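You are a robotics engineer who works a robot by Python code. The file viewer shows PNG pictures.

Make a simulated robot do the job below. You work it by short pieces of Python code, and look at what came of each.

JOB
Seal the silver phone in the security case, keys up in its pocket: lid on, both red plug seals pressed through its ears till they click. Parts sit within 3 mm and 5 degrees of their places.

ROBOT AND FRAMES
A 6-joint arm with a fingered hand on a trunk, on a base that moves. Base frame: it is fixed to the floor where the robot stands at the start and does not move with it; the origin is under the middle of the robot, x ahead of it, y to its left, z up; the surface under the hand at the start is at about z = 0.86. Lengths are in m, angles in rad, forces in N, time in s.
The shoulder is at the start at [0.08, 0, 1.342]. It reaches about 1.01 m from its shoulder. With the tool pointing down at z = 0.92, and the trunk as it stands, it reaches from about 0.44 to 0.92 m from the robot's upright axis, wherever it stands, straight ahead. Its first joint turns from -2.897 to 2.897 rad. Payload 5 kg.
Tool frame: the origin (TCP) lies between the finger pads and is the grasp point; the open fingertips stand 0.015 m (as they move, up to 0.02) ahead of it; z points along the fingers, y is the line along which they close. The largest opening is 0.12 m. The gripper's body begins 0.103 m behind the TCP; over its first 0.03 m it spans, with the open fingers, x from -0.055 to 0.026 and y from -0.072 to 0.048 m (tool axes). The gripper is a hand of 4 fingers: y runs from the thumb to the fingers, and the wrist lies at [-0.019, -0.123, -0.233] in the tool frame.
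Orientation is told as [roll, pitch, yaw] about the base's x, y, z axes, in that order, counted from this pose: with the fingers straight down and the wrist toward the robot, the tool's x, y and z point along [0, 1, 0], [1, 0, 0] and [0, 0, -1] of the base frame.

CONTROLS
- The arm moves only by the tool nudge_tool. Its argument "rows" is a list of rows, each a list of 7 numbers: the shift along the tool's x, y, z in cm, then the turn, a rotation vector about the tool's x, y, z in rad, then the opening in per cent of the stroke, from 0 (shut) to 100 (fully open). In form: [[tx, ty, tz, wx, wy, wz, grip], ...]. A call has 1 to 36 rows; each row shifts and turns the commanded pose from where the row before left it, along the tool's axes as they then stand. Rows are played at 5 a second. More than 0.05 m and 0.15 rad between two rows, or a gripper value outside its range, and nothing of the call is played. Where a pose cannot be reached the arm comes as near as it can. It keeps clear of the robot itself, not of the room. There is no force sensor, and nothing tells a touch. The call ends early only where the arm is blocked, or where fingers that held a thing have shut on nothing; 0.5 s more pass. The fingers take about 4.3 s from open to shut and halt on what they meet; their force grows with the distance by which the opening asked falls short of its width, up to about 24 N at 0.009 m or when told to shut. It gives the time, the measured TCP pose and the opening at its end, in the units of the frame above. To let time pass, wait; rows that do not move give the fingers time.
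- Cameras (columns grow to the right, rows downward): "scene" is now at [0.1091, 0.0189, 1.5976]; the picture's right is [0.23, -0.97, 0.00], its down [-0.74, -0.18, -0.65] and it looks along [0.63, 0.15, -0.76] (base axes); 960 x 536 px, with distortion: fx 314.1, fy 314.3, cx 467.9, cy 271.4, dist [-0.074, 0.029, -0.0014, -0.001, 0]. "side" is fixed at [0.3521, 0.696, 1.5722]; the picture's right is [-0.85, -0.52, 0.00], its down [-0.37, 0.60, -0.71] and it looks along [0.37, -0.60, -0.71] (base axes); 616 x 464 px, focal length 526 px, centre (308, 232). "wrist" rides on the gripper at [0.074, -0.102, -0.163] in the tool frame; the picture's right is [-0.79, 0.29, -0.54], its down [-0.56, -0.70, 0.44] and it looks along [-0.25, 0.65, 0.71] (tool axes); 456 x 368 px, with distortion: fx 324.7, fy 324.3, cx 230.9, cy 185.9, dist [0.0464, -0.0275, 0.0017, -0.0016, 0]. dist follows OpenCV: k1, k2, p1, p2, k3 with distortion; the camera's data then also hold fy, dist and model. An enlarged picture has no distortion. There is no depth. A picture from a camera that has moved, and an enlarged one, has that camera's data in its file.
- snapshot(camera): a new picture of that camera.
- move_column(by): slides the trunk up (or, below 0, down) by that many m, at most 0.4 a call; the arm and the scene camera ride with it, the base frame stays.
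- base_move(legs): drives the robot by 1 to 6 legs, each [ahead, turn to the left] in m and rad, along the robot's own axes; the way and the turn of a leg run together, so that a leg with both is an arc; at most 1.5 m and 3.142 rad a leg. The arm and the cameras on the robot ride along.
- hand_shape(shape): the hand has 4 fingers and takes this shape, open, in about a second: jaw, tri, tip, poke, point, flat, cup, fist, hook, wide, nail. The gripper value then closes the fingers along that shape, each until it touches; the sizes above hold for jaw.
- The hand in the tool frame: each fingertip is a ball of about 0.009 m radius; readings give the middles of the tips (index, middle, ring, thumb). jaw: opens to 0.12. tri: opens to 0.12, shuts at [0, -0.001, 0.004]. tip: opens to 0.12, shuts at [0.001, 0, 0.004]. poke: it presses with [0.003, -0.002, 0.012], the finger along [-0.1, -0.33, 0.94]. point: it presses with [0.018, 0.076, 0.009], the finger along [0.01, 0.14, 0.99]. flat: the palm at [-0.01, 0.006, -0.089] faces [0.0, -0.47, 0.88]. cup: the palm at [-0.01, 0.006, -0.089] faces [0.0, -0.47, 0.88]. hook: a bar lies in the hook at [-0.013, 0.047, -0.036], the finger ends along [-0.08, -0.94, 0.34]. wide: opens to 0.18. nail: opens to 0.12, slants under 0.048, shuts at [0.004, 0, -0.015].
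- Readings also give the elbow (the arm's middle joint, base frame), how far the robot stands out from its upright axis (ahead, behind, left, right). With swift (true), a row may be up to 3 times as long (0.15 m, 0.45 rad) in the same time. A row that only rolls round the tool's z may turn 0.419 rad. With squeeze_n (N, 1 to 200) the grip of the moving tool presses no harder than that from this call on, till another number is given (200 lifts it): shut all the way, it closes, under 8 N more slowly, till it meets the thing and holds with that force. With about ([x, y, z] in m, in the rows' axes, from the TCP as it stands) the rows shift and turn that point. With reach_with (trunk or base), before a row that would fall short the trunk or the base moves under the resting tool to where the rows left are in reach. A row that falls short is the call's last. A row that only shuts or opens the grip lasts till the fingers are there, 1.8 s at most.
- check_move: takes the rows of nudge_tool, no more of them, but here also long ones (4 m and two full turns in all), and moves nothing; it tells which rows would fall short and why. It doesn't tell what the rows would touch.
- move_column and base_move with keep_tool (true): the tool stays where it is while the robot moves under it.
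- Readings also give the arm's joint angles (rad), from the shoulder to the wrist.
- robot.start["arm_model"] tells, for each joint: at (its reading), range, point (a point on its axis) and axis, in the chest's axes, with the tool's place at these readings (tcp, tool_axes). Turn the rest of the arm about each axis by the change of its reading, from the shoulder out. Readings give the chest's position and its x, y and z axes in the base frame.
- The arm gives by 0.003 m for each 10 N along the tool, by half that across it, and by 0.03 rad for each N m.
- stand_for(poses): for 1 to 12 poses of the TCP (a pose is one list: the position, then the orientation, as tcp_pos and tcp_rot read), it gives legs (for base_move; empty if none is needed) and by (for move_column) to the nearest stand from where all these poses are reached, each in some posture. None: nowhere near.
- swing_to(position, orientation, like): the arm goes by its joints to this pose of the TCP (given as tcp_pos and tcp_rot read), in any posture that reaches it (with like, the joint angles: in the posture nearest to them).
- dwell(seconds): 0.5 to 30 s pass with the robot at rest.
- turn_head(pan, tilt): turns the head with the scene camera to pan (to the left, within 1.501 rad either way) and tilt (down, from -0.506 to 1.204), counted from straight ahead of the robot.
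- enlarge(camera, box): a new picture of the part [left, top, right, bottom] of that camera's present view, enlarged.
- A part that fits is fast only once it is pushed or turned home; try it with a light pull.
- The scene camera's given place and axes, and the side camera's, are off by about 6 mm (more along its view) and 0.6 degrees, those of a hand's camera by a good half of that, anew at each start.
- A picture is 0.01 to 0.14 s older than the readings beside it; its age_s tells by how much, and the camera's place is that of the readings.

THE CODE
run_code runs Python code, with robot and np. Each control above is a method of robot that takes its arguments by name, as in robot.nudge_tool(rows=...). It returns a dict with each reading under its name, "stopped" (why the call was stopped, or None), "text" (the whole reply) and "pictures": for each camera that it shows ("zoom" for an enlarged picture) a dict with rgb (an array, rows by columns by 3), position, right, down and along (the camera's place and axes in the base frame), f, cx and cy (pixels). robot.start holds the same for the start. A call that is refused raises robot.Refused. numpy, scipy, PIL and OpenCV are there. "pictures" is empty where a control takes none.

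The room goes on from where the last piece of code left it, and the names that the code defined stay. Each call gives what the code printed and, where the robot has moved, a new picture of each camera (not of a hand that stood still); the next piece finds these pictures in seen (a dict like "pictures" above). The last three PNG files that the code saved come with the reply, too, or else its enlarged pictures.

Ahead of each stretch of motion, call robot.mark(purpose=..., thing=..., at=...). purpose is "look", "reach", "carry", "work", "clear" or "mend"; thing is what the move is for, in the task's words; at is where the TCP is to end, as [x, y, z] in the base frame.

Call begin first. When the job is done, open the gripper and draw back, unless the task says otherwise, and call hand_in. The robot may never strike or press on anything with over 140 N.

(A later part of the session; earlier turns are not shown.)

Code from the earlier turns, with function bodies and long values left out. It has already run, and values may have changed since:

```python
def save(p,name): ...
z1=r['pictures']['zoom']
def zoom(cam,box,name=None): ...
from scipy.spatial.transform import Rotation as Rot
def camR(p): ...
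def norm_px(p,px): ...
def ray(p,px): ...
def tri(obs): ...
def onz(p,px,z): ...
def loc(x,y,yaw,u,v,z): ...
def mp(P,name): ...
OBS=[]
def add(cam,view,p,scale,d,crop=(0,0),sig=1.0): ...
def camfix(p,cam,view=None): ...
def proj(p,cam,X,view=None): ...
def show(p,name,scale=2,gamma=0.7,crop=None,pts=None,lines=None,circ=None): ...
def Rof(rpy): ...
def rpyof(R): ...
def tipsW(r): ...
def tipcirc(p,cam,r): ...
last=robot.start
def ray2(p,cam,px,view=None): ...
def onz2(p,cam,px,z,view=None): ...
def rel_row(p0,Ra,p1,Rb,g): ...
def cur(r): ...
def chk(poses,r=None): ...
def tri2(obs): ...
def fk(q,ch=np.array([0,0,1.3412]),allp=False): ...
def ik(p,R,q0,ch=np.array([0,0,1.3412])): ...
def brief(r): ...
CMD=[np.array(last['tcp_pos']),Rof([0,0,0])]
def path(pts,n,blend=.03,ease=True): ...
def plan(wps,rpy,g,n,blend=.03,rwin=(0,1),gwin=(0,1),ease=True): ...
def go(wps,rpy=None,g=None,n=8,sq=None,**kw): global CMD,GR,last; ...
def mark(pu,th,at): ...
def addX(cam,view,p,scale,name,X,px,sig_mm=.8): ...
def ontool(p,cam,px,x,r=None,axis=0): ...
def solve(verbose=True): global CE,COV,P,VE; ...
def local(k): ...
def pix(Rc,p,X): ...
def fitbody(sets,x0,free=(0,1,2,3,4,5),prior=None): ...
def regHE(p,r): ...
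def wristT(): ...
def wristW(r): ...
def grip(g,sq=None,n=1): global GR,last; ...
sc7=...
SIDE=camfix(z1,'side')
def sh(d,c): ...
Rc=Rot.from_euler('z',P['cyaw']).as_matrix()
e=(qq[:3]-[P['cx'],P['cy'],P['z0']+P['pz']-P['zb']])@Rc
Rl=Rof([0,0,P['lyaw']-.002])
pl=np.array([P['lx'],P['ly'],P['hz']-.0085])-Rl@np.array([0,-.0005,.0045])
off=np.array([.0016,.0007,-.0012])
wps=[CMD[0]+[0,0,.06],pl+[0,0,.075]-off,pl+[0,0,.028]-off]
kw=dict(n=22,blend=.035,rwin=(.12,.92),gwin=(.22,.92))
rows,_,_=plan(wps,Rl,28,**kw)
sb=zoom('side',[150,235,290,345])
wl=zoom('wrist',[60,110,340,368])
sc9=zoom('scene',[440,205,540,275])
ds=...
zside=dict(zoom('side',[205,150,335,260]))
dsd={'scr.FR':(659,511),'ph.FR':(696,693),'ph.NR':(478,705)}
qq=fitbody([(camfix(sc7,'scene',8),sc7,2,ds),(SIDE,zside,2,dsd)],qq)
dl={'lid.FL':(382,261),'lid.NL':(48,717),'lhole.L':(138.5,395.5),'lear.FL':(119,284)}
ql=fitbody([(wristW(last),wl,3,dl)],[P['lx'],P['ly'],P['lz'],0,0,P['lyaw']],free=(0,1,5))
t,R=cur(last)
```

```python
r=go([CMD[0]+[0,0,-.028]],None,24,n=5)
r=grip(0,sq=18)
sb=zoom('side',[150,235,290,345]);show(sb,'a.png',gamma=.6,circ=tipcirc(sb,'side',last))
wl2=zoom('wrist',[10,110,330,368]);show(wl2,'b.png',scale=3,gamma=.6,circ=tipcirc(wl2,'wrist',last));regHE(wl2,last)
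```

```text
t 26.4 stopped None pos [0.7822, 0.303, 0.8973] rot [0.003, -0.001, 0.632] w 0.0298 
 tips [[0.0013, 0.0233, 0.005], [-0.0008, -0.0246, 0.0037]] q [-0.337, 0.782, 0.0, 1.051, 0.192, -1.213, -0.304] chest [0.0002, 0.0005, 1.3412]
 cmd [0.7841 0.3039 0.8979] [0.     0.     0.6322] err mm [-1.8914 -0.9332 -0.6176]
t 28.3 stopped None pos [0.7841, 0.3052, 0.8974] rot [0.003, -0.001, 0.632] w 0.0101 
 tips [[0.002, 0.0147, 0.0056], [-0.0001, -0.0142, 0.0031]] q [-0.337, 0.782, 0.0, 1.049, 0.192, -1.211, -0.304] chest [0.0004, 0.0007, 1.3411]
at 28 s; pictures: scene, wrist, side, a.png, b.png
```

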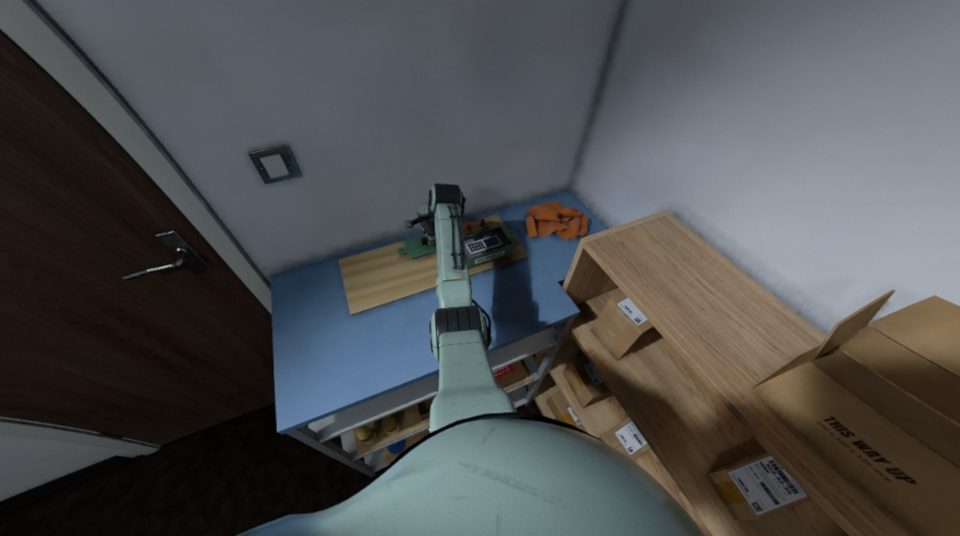

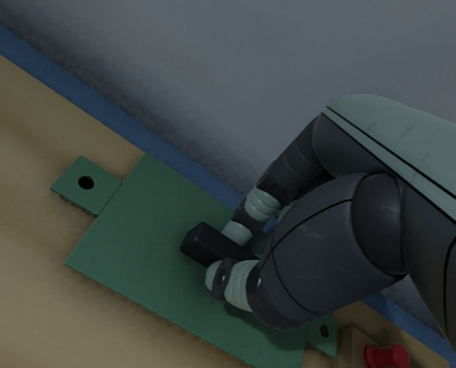

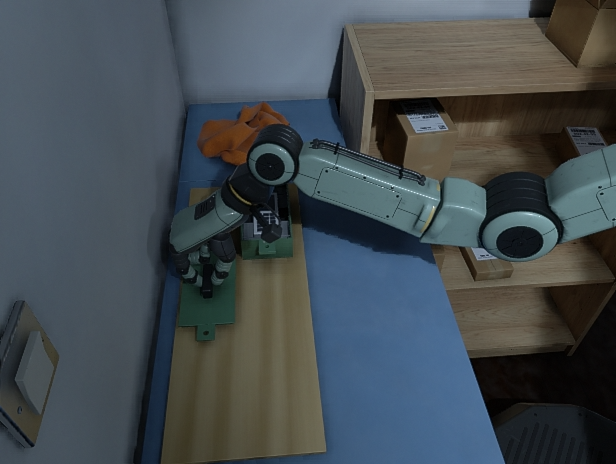

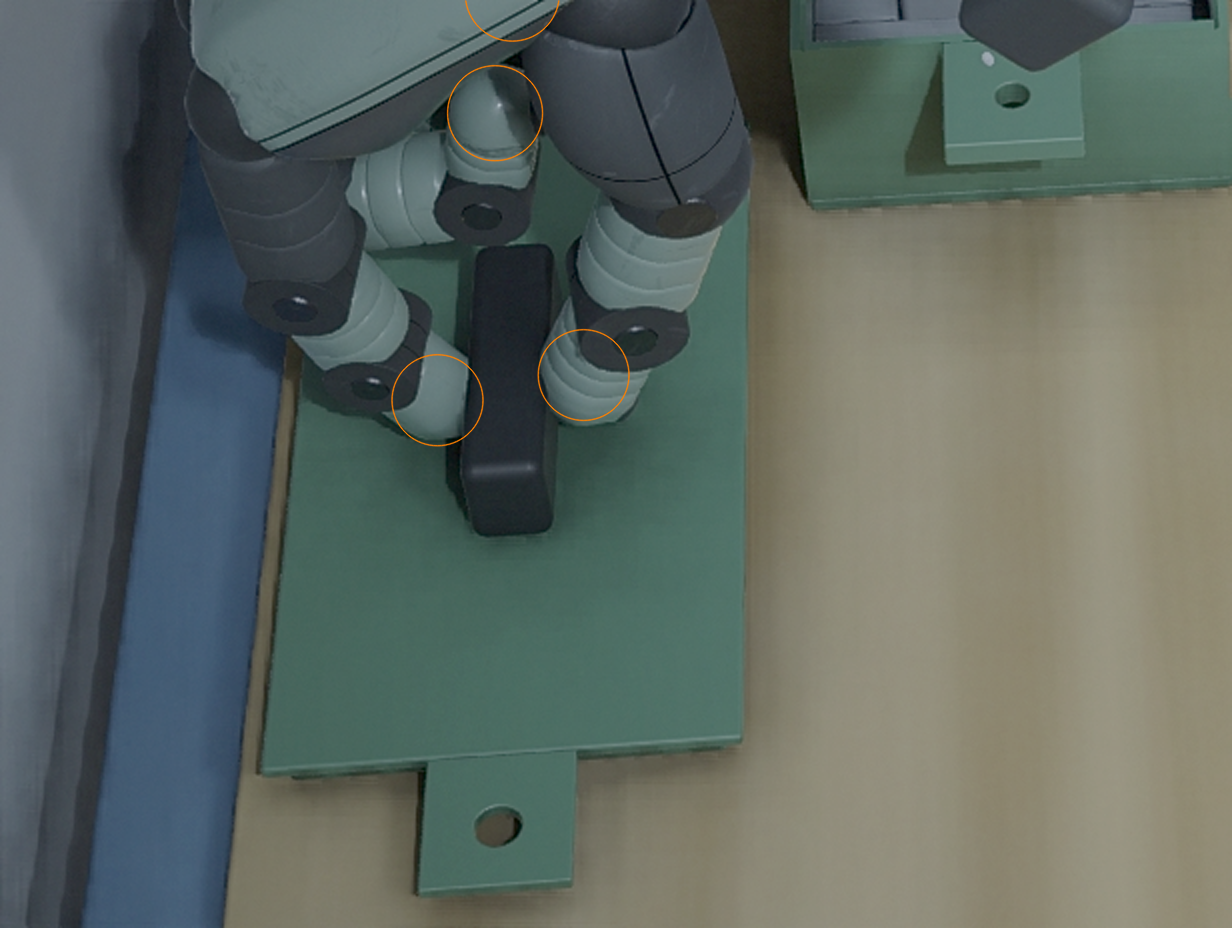

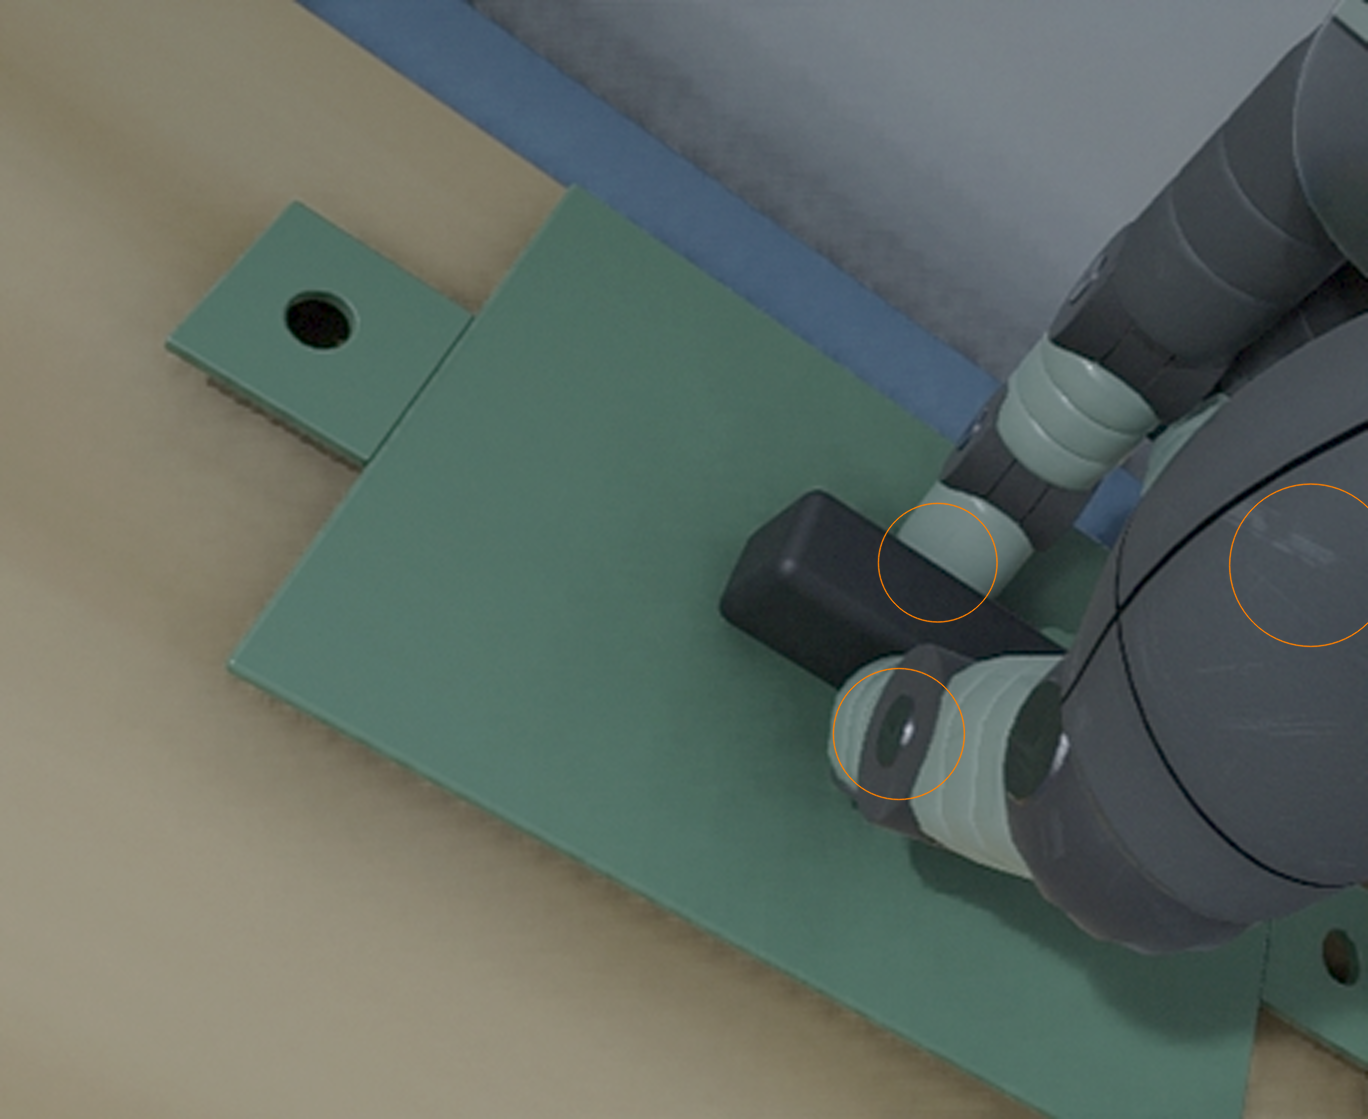

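```python
r10=last
ql=fitbody([(SIDE,sb,2,{'lid.NL':(742.5,738),'lid.FL':(260,769),'lhole.L':(498.5,826),'lear.FL':(419.5,888),'lear.NL':(572.5,879)})],[P['lx'],P['ly'],P['lz'],0,0,P['lyaw']],free=(0,1,5),prior=np.array([.001,.001,1,1,1,.002]))
dl2={'lid.FL':(576,184),'lid.NL':(230,663),'lhole.L':(322.5,319.5),'lear.FL':(297,200),'lear.NL':(167,343),'lhole.R':(1341,957)}
qlw=fitbody([(wristW(last),wl2,3,dl2)],ql)
dyaw=P['cyaw']-ql[5];Rz=Rot.from_euler('z',dyaw).as_matrix()
seatL=np.array([P['cx'],P['cy'],P['zt']+.003])
cs_=seatL+Rz@(CMD[0]-ql[:3]);print(cs_)
mark('carry','lid',cs_)
r=go([CMD[0]+[0,0,.075],cs_+[0,0,.032],cs_+[0,0,.014]],Rz@CMD[1],0,n=15,blend=.03)
sb=zoom('side',[205,150,335,260]);show(sb,'a.png',gamma=.6)
wl3=zoom('wrist',[10,110,330,368]);show(wl3,'b.png',scale=3,gamma=.6);regHE(wl3,last)
sc11=zoom('scene',[440,205,540,275]);show(sc11,'c.png',scale=2,gamma=.6,crop=(130,0,830,520))
```

```text
fit [0.7847 0.3041 0.8792 0.     0.     0.6344] sd [0.2306 0.201  1.8656] res [-0.2 -1.   1.  -0.1 -0.   0.1 -0.4  0.9 -0.7  0.  -0.6 -0.3  0.   0.   0.   0.1]
fit [0.7857 0.304  0.8792 0.0019 0.003  0.6363] sd [ 0.3382  0.3821  0.7732  8.4525 18.1213  4.3196] res [ 0.1  0.  -0.2  0.4 -0.3  0.4 -0.1  0.3  0.5 -0.9  0.  -0.2]
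[0.7852 0.1304 0.9411]
t 31.7 stopped None pos [0.7862, 0.13, 0.9535] rot [0.005, 0.001, 0.632] w 0.01 
 tips [[0.002, 0.0147, 0.0056], [-0.0001, -0.0142, 0.0031]] q [-0.065, 0.73, 0.0, 1.321, 0.333, -1.491, -0.497] chest [0.0006, 0.0006, 1.3412]
 cmd [0.7852 0.1304 0.9551] [0.     0.     0.6278] err mm [ 1.0357 -0.3656 -1.6463]
at 32 s; pictures: scene, wrist, side, a.png, b.png, c.png
```

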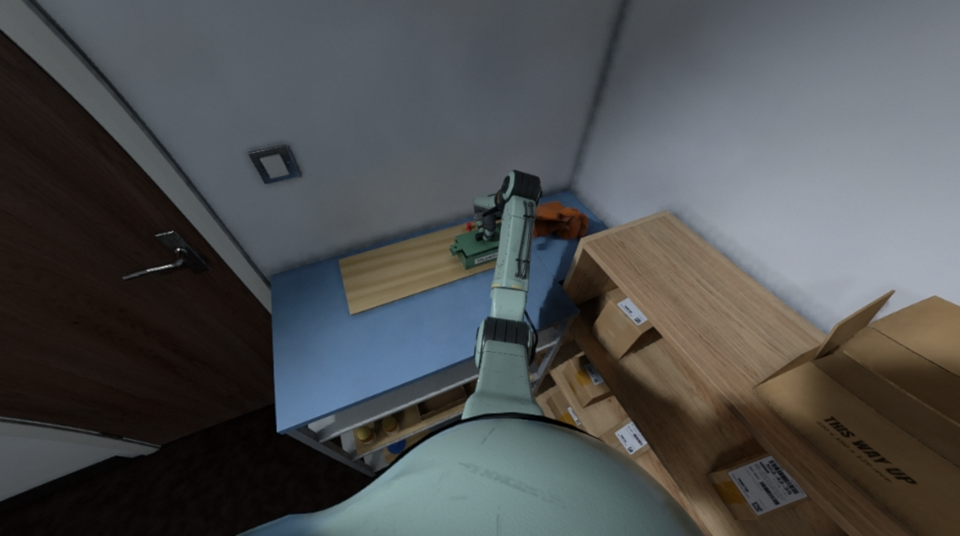

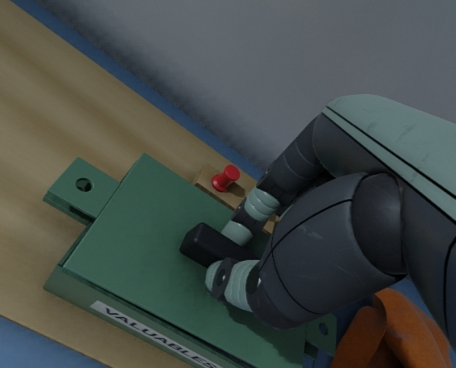

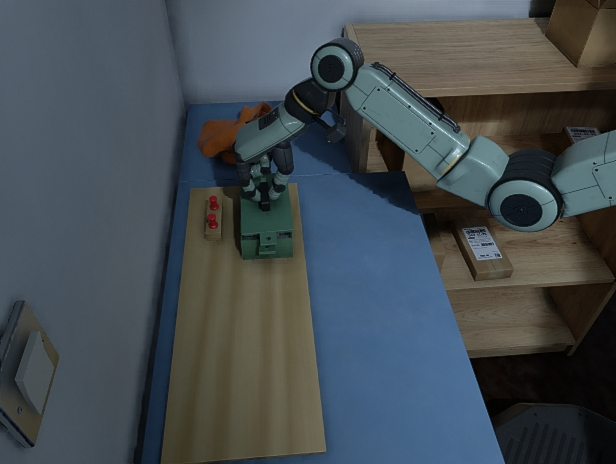

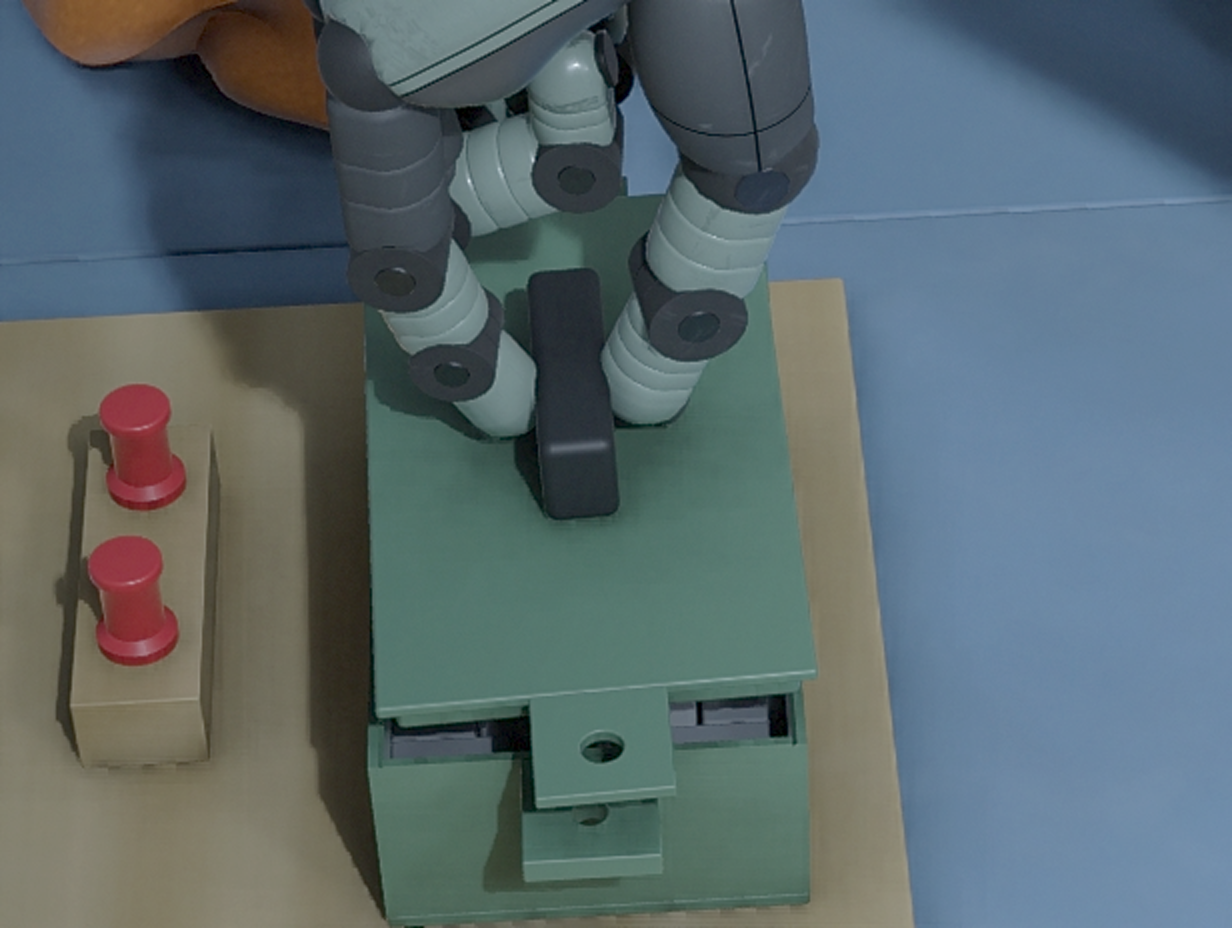

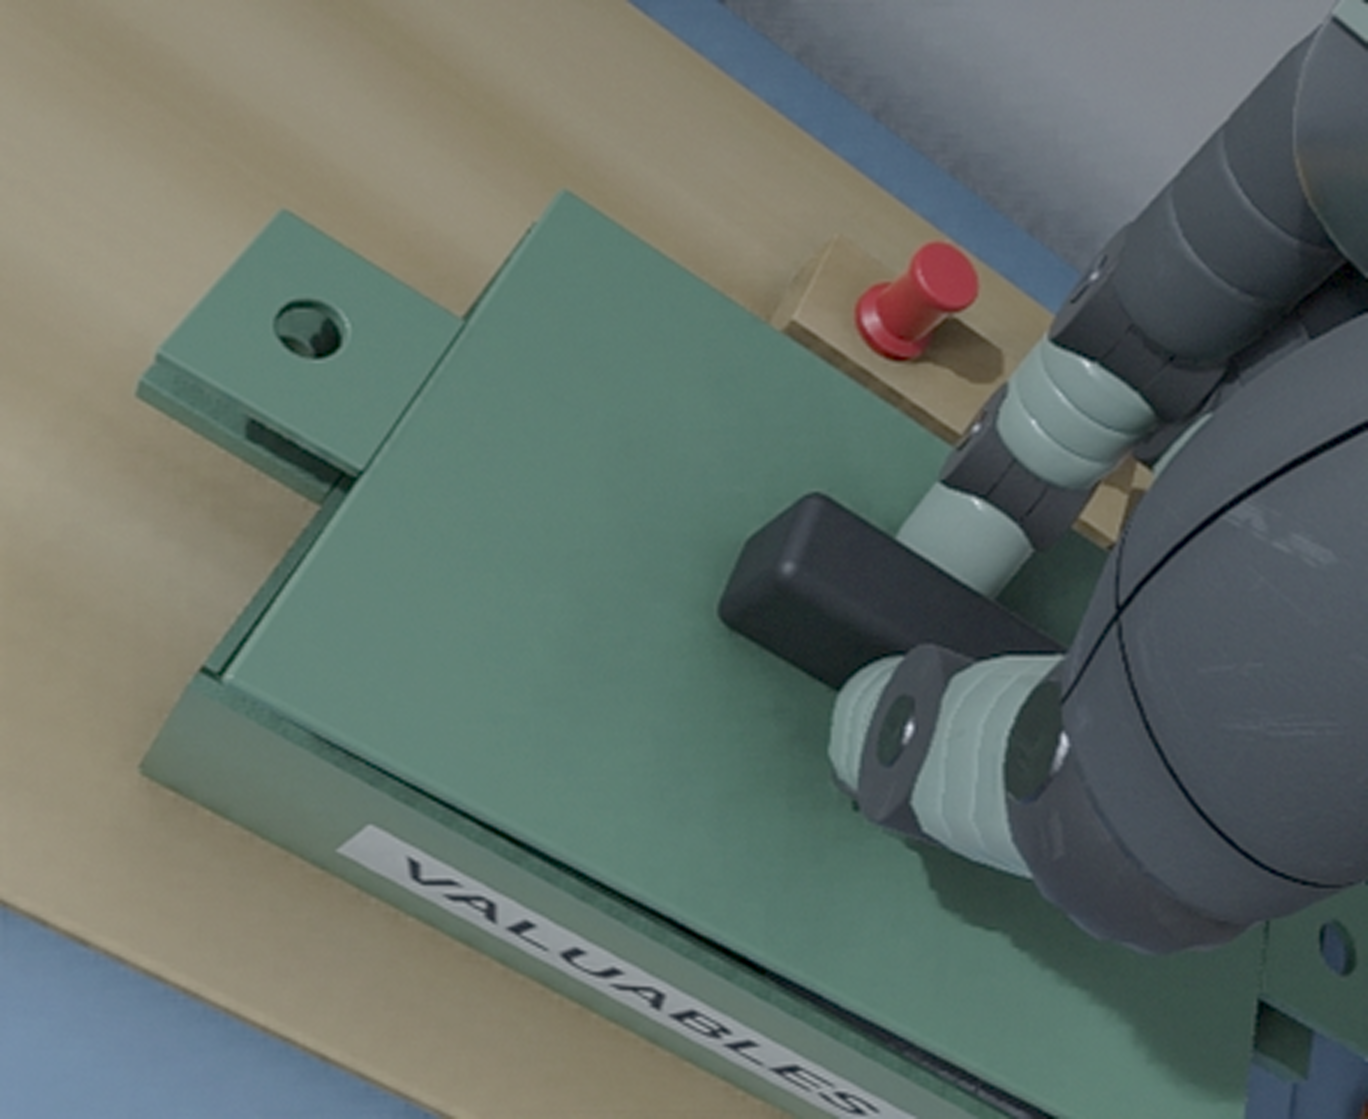

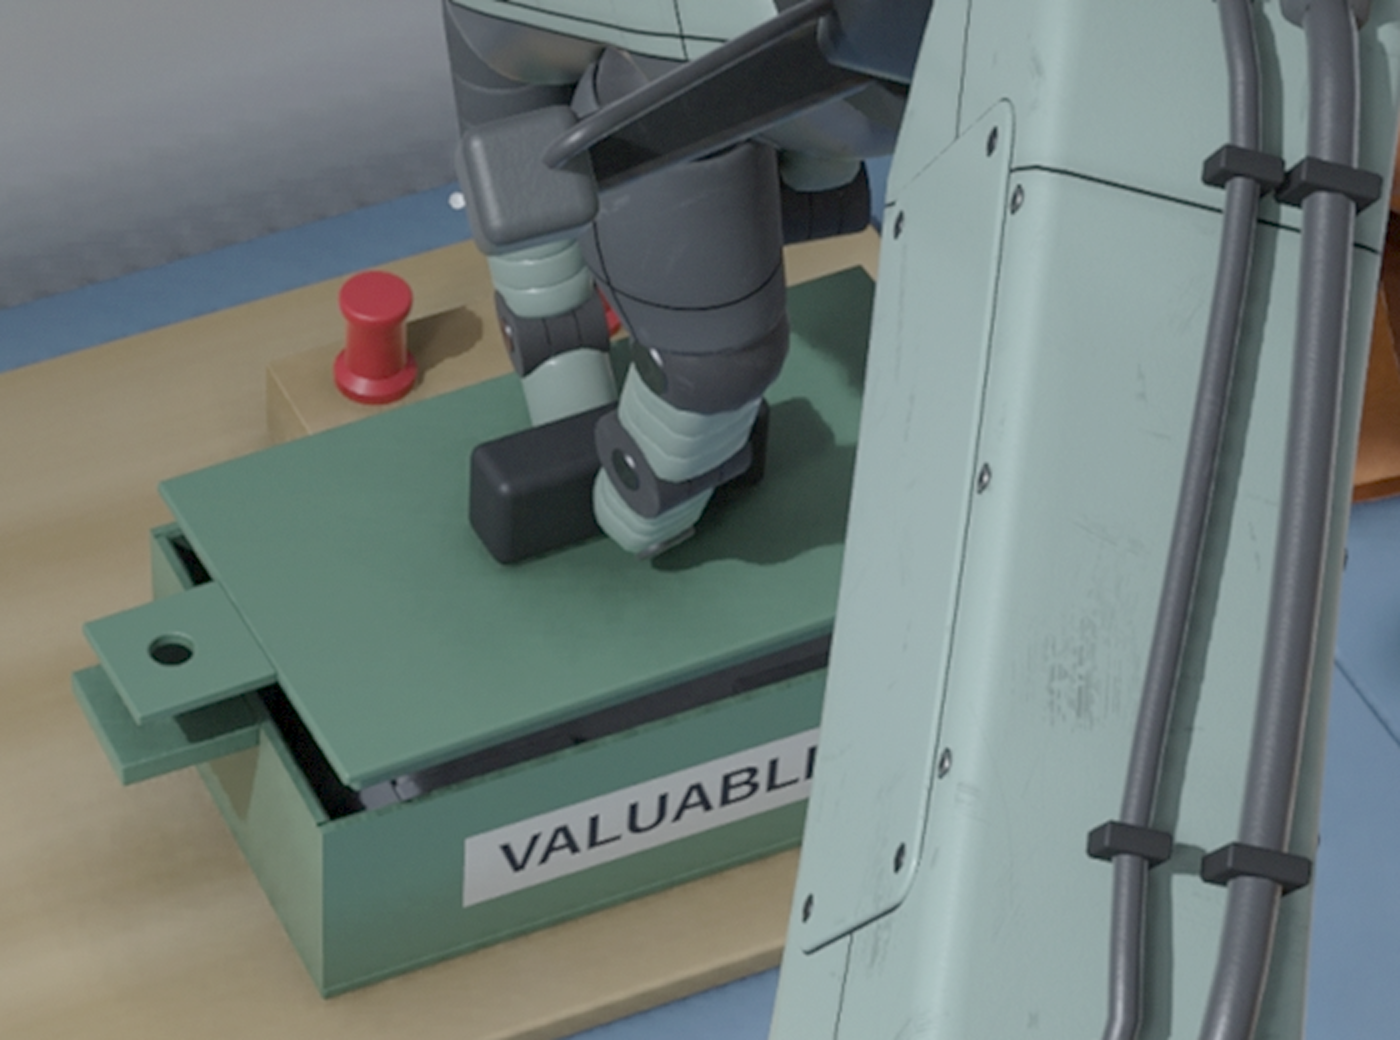

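```python
add('wrist',11,wl3,3,{'seal.L':(946,274),'blk.FL':(837,236),'blk.NL':(791,321),'ear.NL':(141,379),'top.NL':(199,675),'bot.NL':(140,771)},sig=.7)
add('scene',12,sc11,2,{'seal.L':(376,293.5),'blk.FL':(266,367),'ear.FL':(73,675),'ear.NL':(124,768),'top.FL':(151,529),'top.NL':(323,831),'bot.NL':(326,998)},crop=(130,0))
solve(False);SIDE=camfix(z1,'side');r11=last
print({k:round(P[k],4) for k in('cx','cy','cyaw','zt')},VE[11],VE[12])
dw={'lid.FL':(567,190),'lid.NL':(224,676),'lhole.L':(312,328),'lear.FL':(285,209),'lear.NL':(157,353),'lhole.R':(1337,949)}
ds=sh({'lid.FL':(159,484),'lid.NL':(350,781),'lid.FR':(861,265),'lhole.L':(171.5,649),'lear.FL':(84,625),'lear.NL':(139,717)},(260,0))
dsd={'lid.FL':(376,712),'lid.NL':(817,671),'lhole.L':(602,746.5),'lear.FL':(535,800),'lear.NL':(675,787)}
ql=fitbody([(camfix(wl3,'wrist',11),wl3,3,dw),(camfix(sc11,'scene',12),sc11,2,ds),(SIDE,sb,2,dsd)],[P['cx'],P['cy'],.936,0,0,P['cyaw']])
Rc=Rot.from_euler('z',P['cyaw']).as_matrix();seatL=np.array([P['cx'],P['cy'],P['zt']+.003])
print((ql[:3]-seatL)@Rc,ql[3:]-[0,0,P['cyaw']])
```

```text
{'cx': np.float64(0.7863), 'cy': np.float64(0.1303), 'cyaw': np.float64(0.6306), 'zt': np.float64(0.9192)} [-0.0011  0.0004  0.      0.0007 -0.0004  0.0002] [-0.0001  0.0001 -0.     -0.0001 -0.0001  0.0008]
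fit [0.7866 0.1284 0.9348 0.0051 0.0162 0.6563] sd [0.1918 0.1313 0.2902 2.7699 5.2445 1.8993] res [-1.   0.4  1.3  0.2  0.2  1.1  0.1  0.8  0.8  0.1 -0.8 -1.   0.1 -0.9 -2.3 -1.9  1.  -0.1 -0.2  0.8 -0.6 -0.6 -0.3 -0.1  0.8 -1.3  0.5  0.6  0.5  1.1  0.7
  0.   0.6  0.5]
[-0.0008 -0.0018  0.0125] [0.0051 0.0162 0.0257]
at 32 s; pictures: none, as the robot has not moved
```

```python
S=[(camfix(wl3,'wrist',11),wl3,3,dw),(camfix(sc11,'scene',12),sc11,2,ds),(SIDE,sb,2,dsd)]
for sub in ([1,2],[0,2],[0,1],[0]):
    x=fitbody([S[i] for i in sub],ql);print('   ',sub,(x[:3]-seatL)@Rc,x[3:]-[0,0,P['cyaw']])
for o in OBS:
    if o['view'] in (11,12):
        e=CE[o['cam']]+VE[o['view']];R=o['R']@Rot.from_rotvec(e[3:]).as_matrix();c=o['o']+o['R']@e[:3];q_=R.T@(mp(P,o['k'])-c);print(o['view'],o['k'],(q_[:2]/q_[2]-o['n'])*o['f'])
za=zoom('wrist',[30,140,170,305]);show(za,'a.png',scale=3,gamma=.6)
zb=zoom('wrist',[275,300,360,368]);show(zb,'b.png',scale=2,gamma=.6)
zc2=zoom('side',[215,195,318,273]);show(zc2,'c.png',scale=3,gamma=.6,crop=(120,170,500,400))
```

```text
fit [0.7874 0.1285 0.9339 0.0098 0.0141 0.6623] sd [0.3131 0.1831 0.4346 4.0152 6.1848 2.8121] res [ 0.2 -0.7 -0.9 -1.8 -0.3  0.2  0.6  1.   0.1 -0.3  0.9  0.1  0.3 -0.8 -0.2  0.5  0.1  1.1  0.5  0.1  0.3  0.4]
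    [1, 2] [-0.0001 -0.0022  0.0117] [0.0098 0.0141 0.0317]
fit [0.7863 0.1284 0.9352 0.003  0.0222 0.6527] sd [0.2247 0.1806 0.3818 3.7432 7.3648 2.5011] res [-1.   0.3  0.8 -0.9  0.1  0.4  0.1  0.2  0.7 -0.9 -0.1 -0.2  0.7 -1.3  0.4  0.2  0.2  0.9  0.3  0.   0.2  0.4]
    [0, 2] [-0.0011 -0.0016  0.013 ] [0.003  0.0222 0.0222]
fit [0.7864 0.1283 0.935  0.0063 0.0114 0.6569] sd [0.2462 0.1577 0.3709 3.1802 6.5523 2.1518] res [-1.1  0.1  0.6  0.9 -0.3  1.2 -0.4  0.8  0.2  0.4 -0.8 -0.6  0.2 -1.3 -2.  -1.4  1.1 -0.3 -0.1  0.8 -0.5 -0.7 -0.1  0.1]
    [0, 1] [-0.0011 -0.0017  0.0127] [0.0063 0.0114 0.0263]
fit [0.7862 0.1283 0.9353 0.0019 0.0035 0.6521] sd [ 0.3358  0.3801  0.7795  8.4349 18.2168  4.2577] res [-0.4 -0.5  0.   0.  -0.1  0.6  0.1  0.1  0.4 -0.4  0.   0.2]
    [0] [-0.0012 -0.0016  0.0131] [0.0019 0.0035 0.0215]
11 seal.L [-0.1507  0.3866]
11 blk.FL [-0.5059 -0.4545]
11 blk.NL [ 0.2564 -0.5348]
11 ear.NL [1.0183 0.0523]
11 top.NL [-1.464   1.4297]
11 bot.NL [ 0.3477 -0.968 ]
12 seal.L [-0.2007  1.1154]
12 blk.FL [ 0.4772 -1.3309]
12 ear.FL [-0.154  -0.8226]
12 ear.NL [-0.1692 -0.0739]
12 top.FL [0.3838 0.3558]
12 top.NL [0.2506 0.1691]
12 bot.NL [-0.6021  0.4715]
at 32 s; pictures: a.png, b.png, c.png
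```

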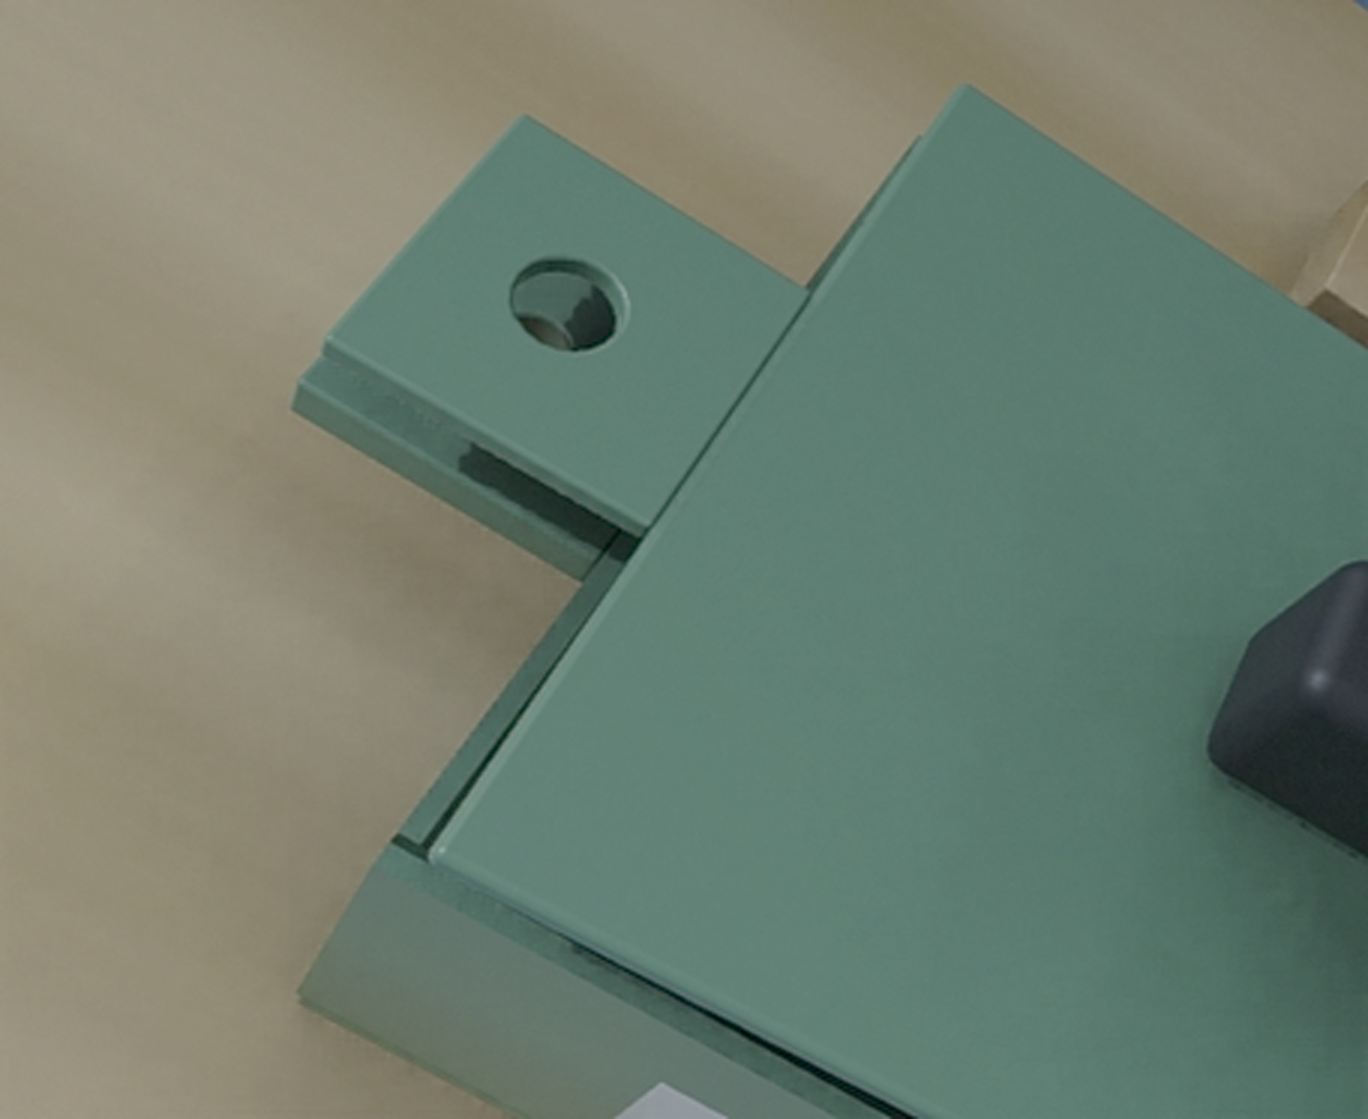

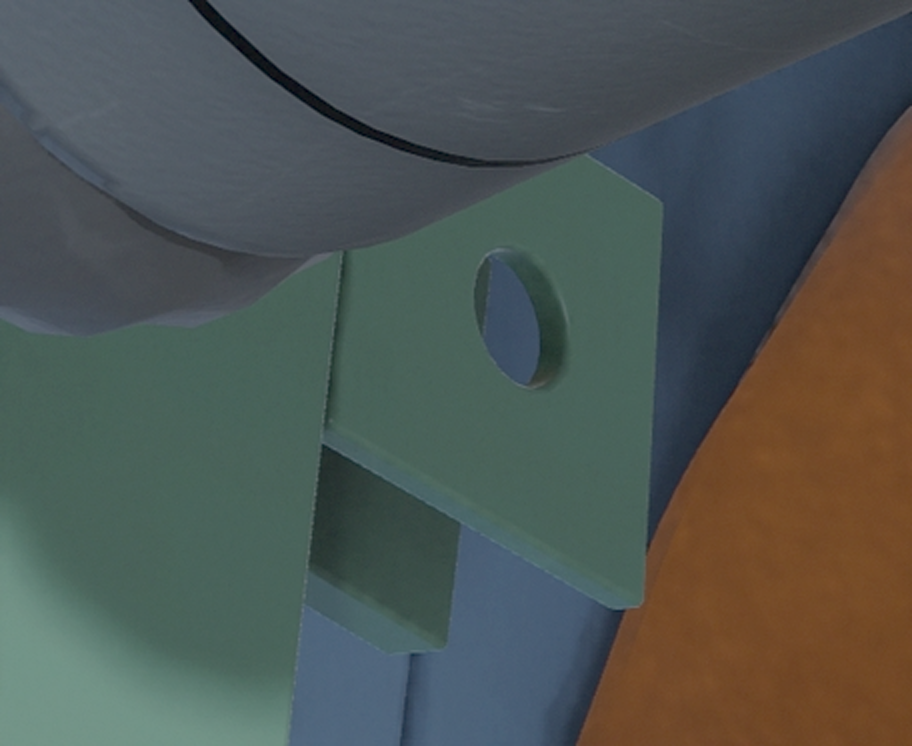

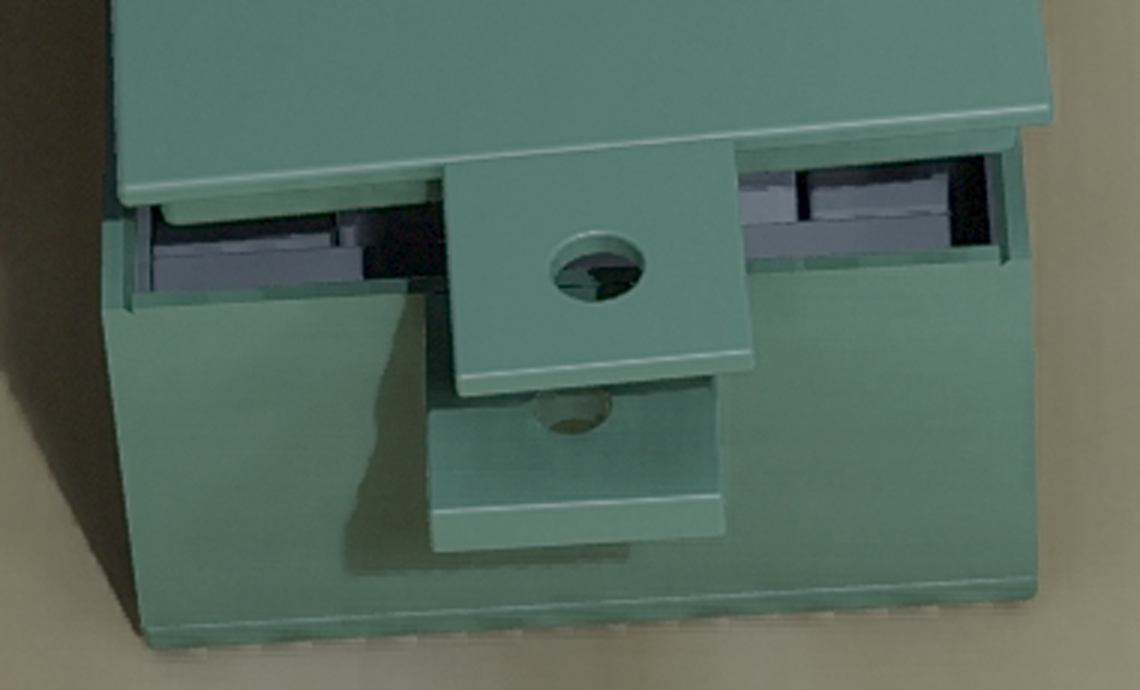

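```python
OBS=[o for o in OBS if not(o['view']==11 and o['k'] in('top.NL','bot.NL','ear.NL'))]
add('wrist',11,za,3,{'ear.NL':(301,380),'top.NL':(385,858),'bot.NL':(296,1000)},sig=.7)
add('wrist',11,zb,2,{'ear.NR':(446,647)},sig=1)
solve(False);SIDE=camfix(z1,'side')
Wc=camfix(wl3,'wrist',11)
S=[(Wc,za,3,{'lear.FL':(526,114),'lear.NL':(328,338),'lhole.L':(570,304),'lid.FL':(968,84),'lid.NL':(434,855)}),(Wc,zb,2,{'lear.FR':(663,203),'lear.NR':(644,602),'lhole.R':(521,318)}),(camfix(sc11,'scene',12),sc11,2,ds),
 (SIDE,zc2,3,sh({'lid.FL':(118,189),'lid.NL':(1053,105),'lhole.L':(598,266),'lear.FL':(456,377),'lear.NL':(754,351)},(360,510)))]
ql=fitbody(S,ql)
Rc=Rot.from_euler('z',P['cyaw']).as_matrix();seatL=np.array([P['cx'],P['cy'],P['zt']+.003])
print((ql[:3]-seatL)@Rc,ql[3:]-[0,0,P['cyaw']])
def corr(q,target,Rt,k=1):
    D=Rt@Rot.from_euler('xyz',q[3:]).as_matrix().T
    return target+D@(CMD[0]-q[:3]),D@CMD[1]
pn,Rn=corr(ql,seatL+[0,0,.0082],Rc);print(pn-CMD[0],rpyof(Rn))
if np.abs(pn-CMD[0]).max()<.006:
    r=go([pn],Rn,0,n=3)
    za=zoom('wrist',[30,140,170,305]);show(za,'a.png',scale=3,gamma=.6)
    zb=zoom('wrist',[275,300,360,368]);show(zb,'b.png',scale=2,gamma=.6)
    zc2=zoom('side',[215,195,318,273]);show(zc2,'c.png',scale=3,gamma=.6,crop=(120,170,500,400))
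```

```text
fit [0.7868 0.1284 0.9348 0.0066 0.0161 0.659 ] sd [0.0916 0.0622 0.1143 0.8836 3.6293 0.625 ] res [ 0.   0.9 -0.   1.2 -0.1  0.8 -0.6  0.1  1.2 -0.5 -0.4 -0.7 -0.6  1.3  0.6 -0.5 -0.2 -1.2 -2.  -2.5  0.2 -0.6 -0.2  0.4 -0.6 -0.9 -0.1 -0.5  1.1 -0.7 -0.
  0.5  0.2  1.   0.8  0.3 -0.1  0.3]
[-0.0005 -0.0018  0.0126] [0.0066 0.0161 0.0289]
[-0.0009  0.0017 -0.0044] [-0.0061 -0.0163  0.599 ]
t 32.7 stopped None pos [0.7848, 0.1315, 0.9491] rot [-0.006, -0.022, 0.601] w 0.01 
 tips [[0.002, 0.0147, 0.0056], [-0.0001, -0.0142, 0.0031]] q [-0.075, 0.703, 0.0, 1.351, 0.314, -1.459, -0.468] chest [0.0005, 0.0007, 1.3412]
 cmd [0.7842 0.1321 0.9507] [-0.0061 -0.0163  0.599 ] err mm [ 0.5523 -0.5878 -1.6099]
at 33 s; pictures: scene, wrist, side, a.png, b.png, c.png
```

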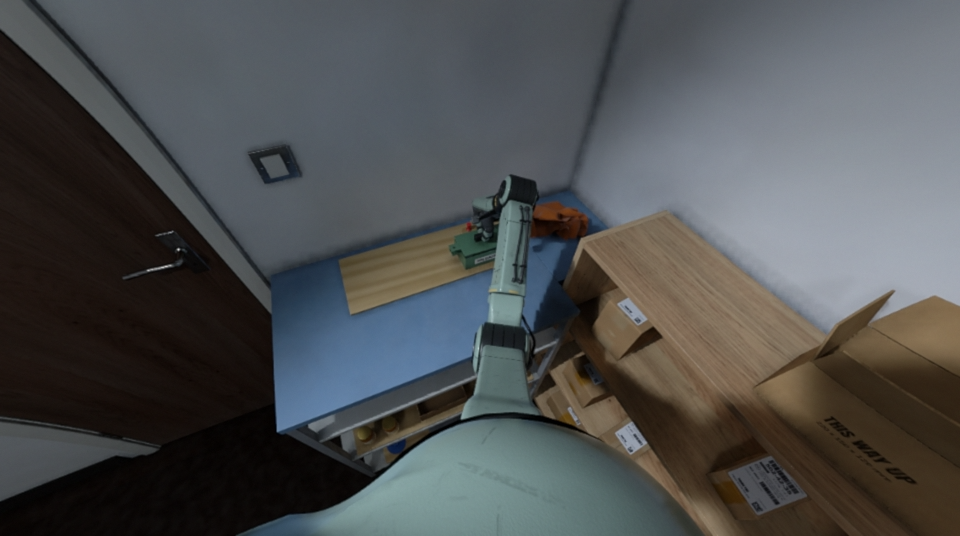

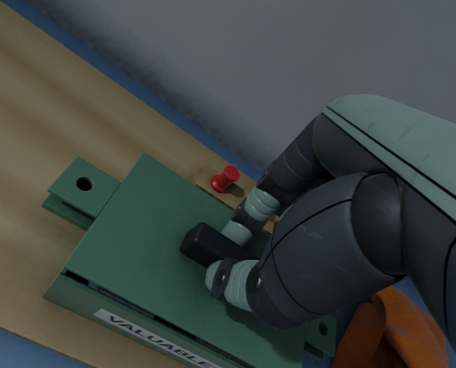

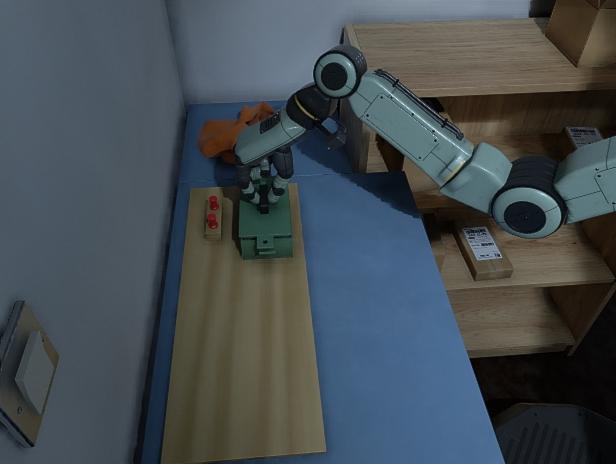

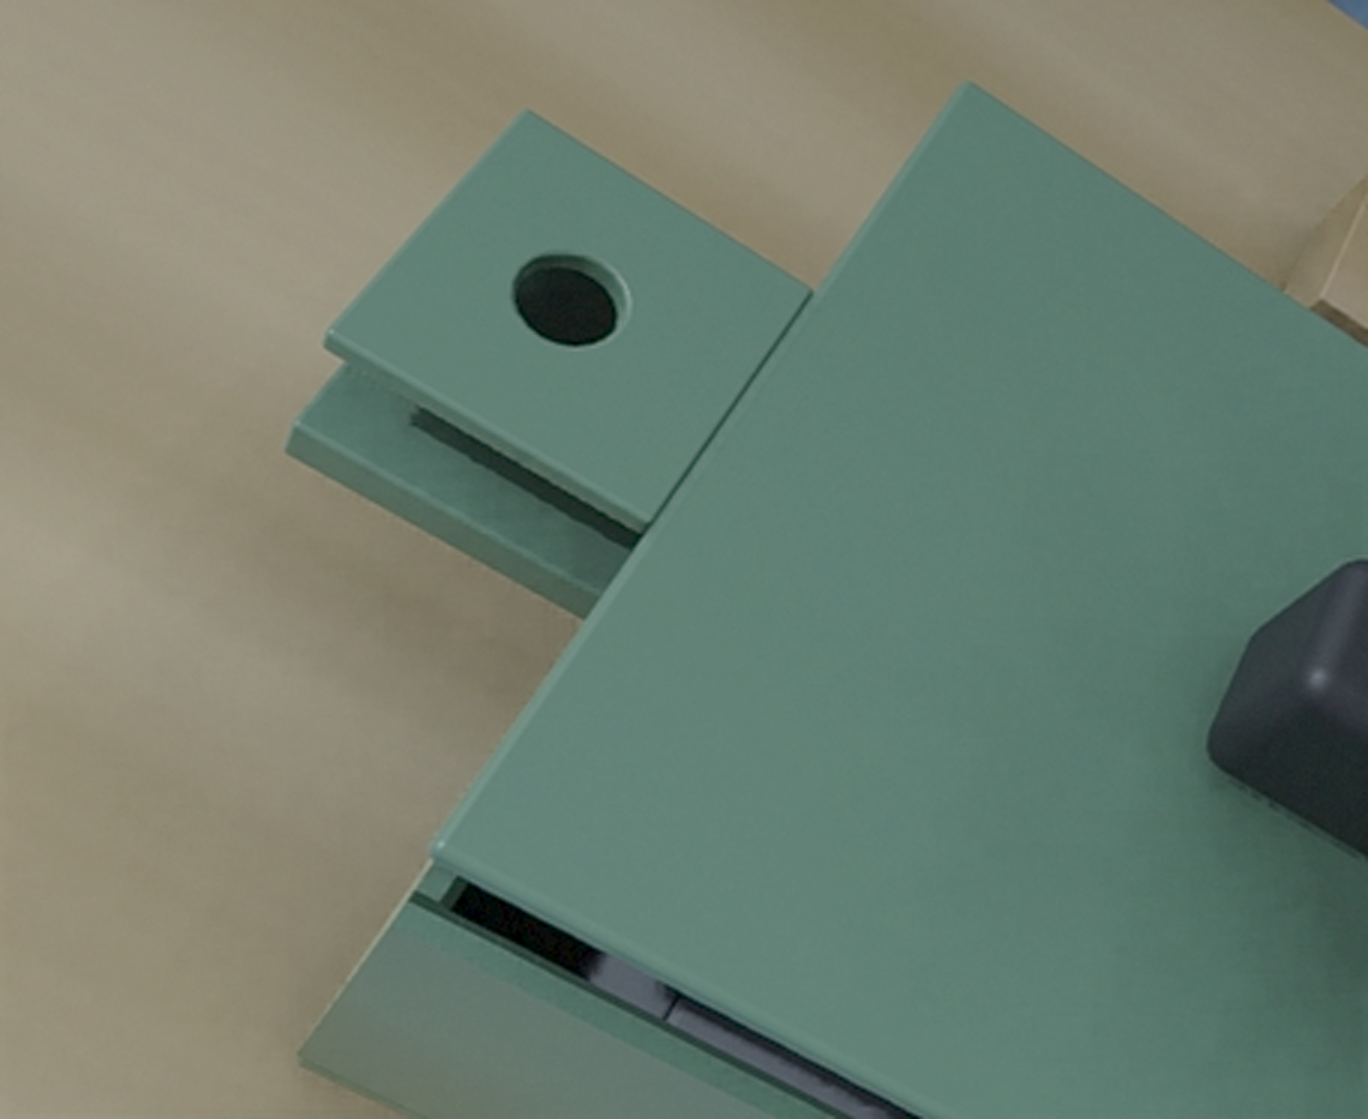

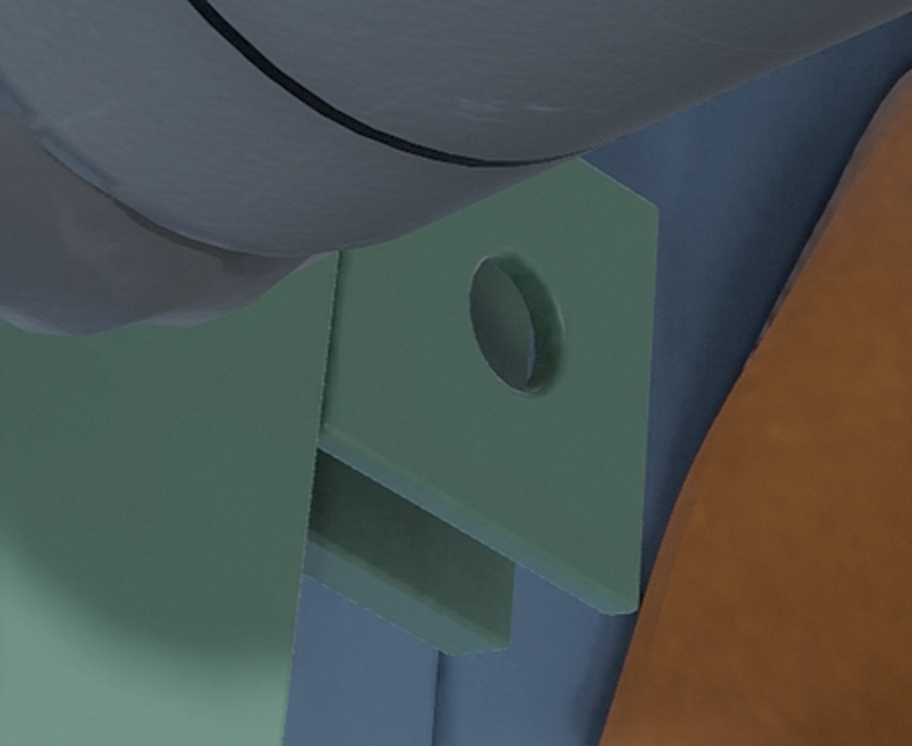

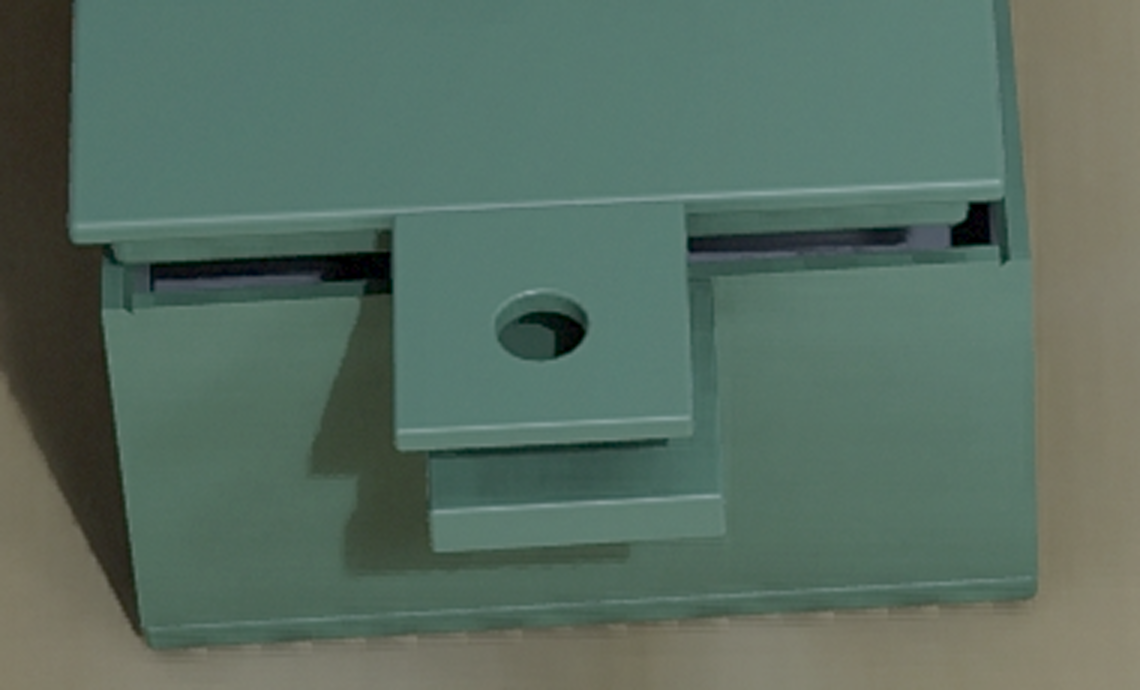

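```python
sc13=zoom('scene',[440,205,540,275]);show(sc13,'c.png',scale=2,gamma=.6,crop=(130,0,830,520))
wl4=zoom('wrist',[10,110,330,368]);show(wl4,'b.png',scale=3,gamma=.6);regHE(wl4,last)
sb=zoom('side',[205,150,335,260]);show(sb,'a.png',gamma=.6)
```

```text
at 33 s; pictures: c.png, b.png, a.png
```

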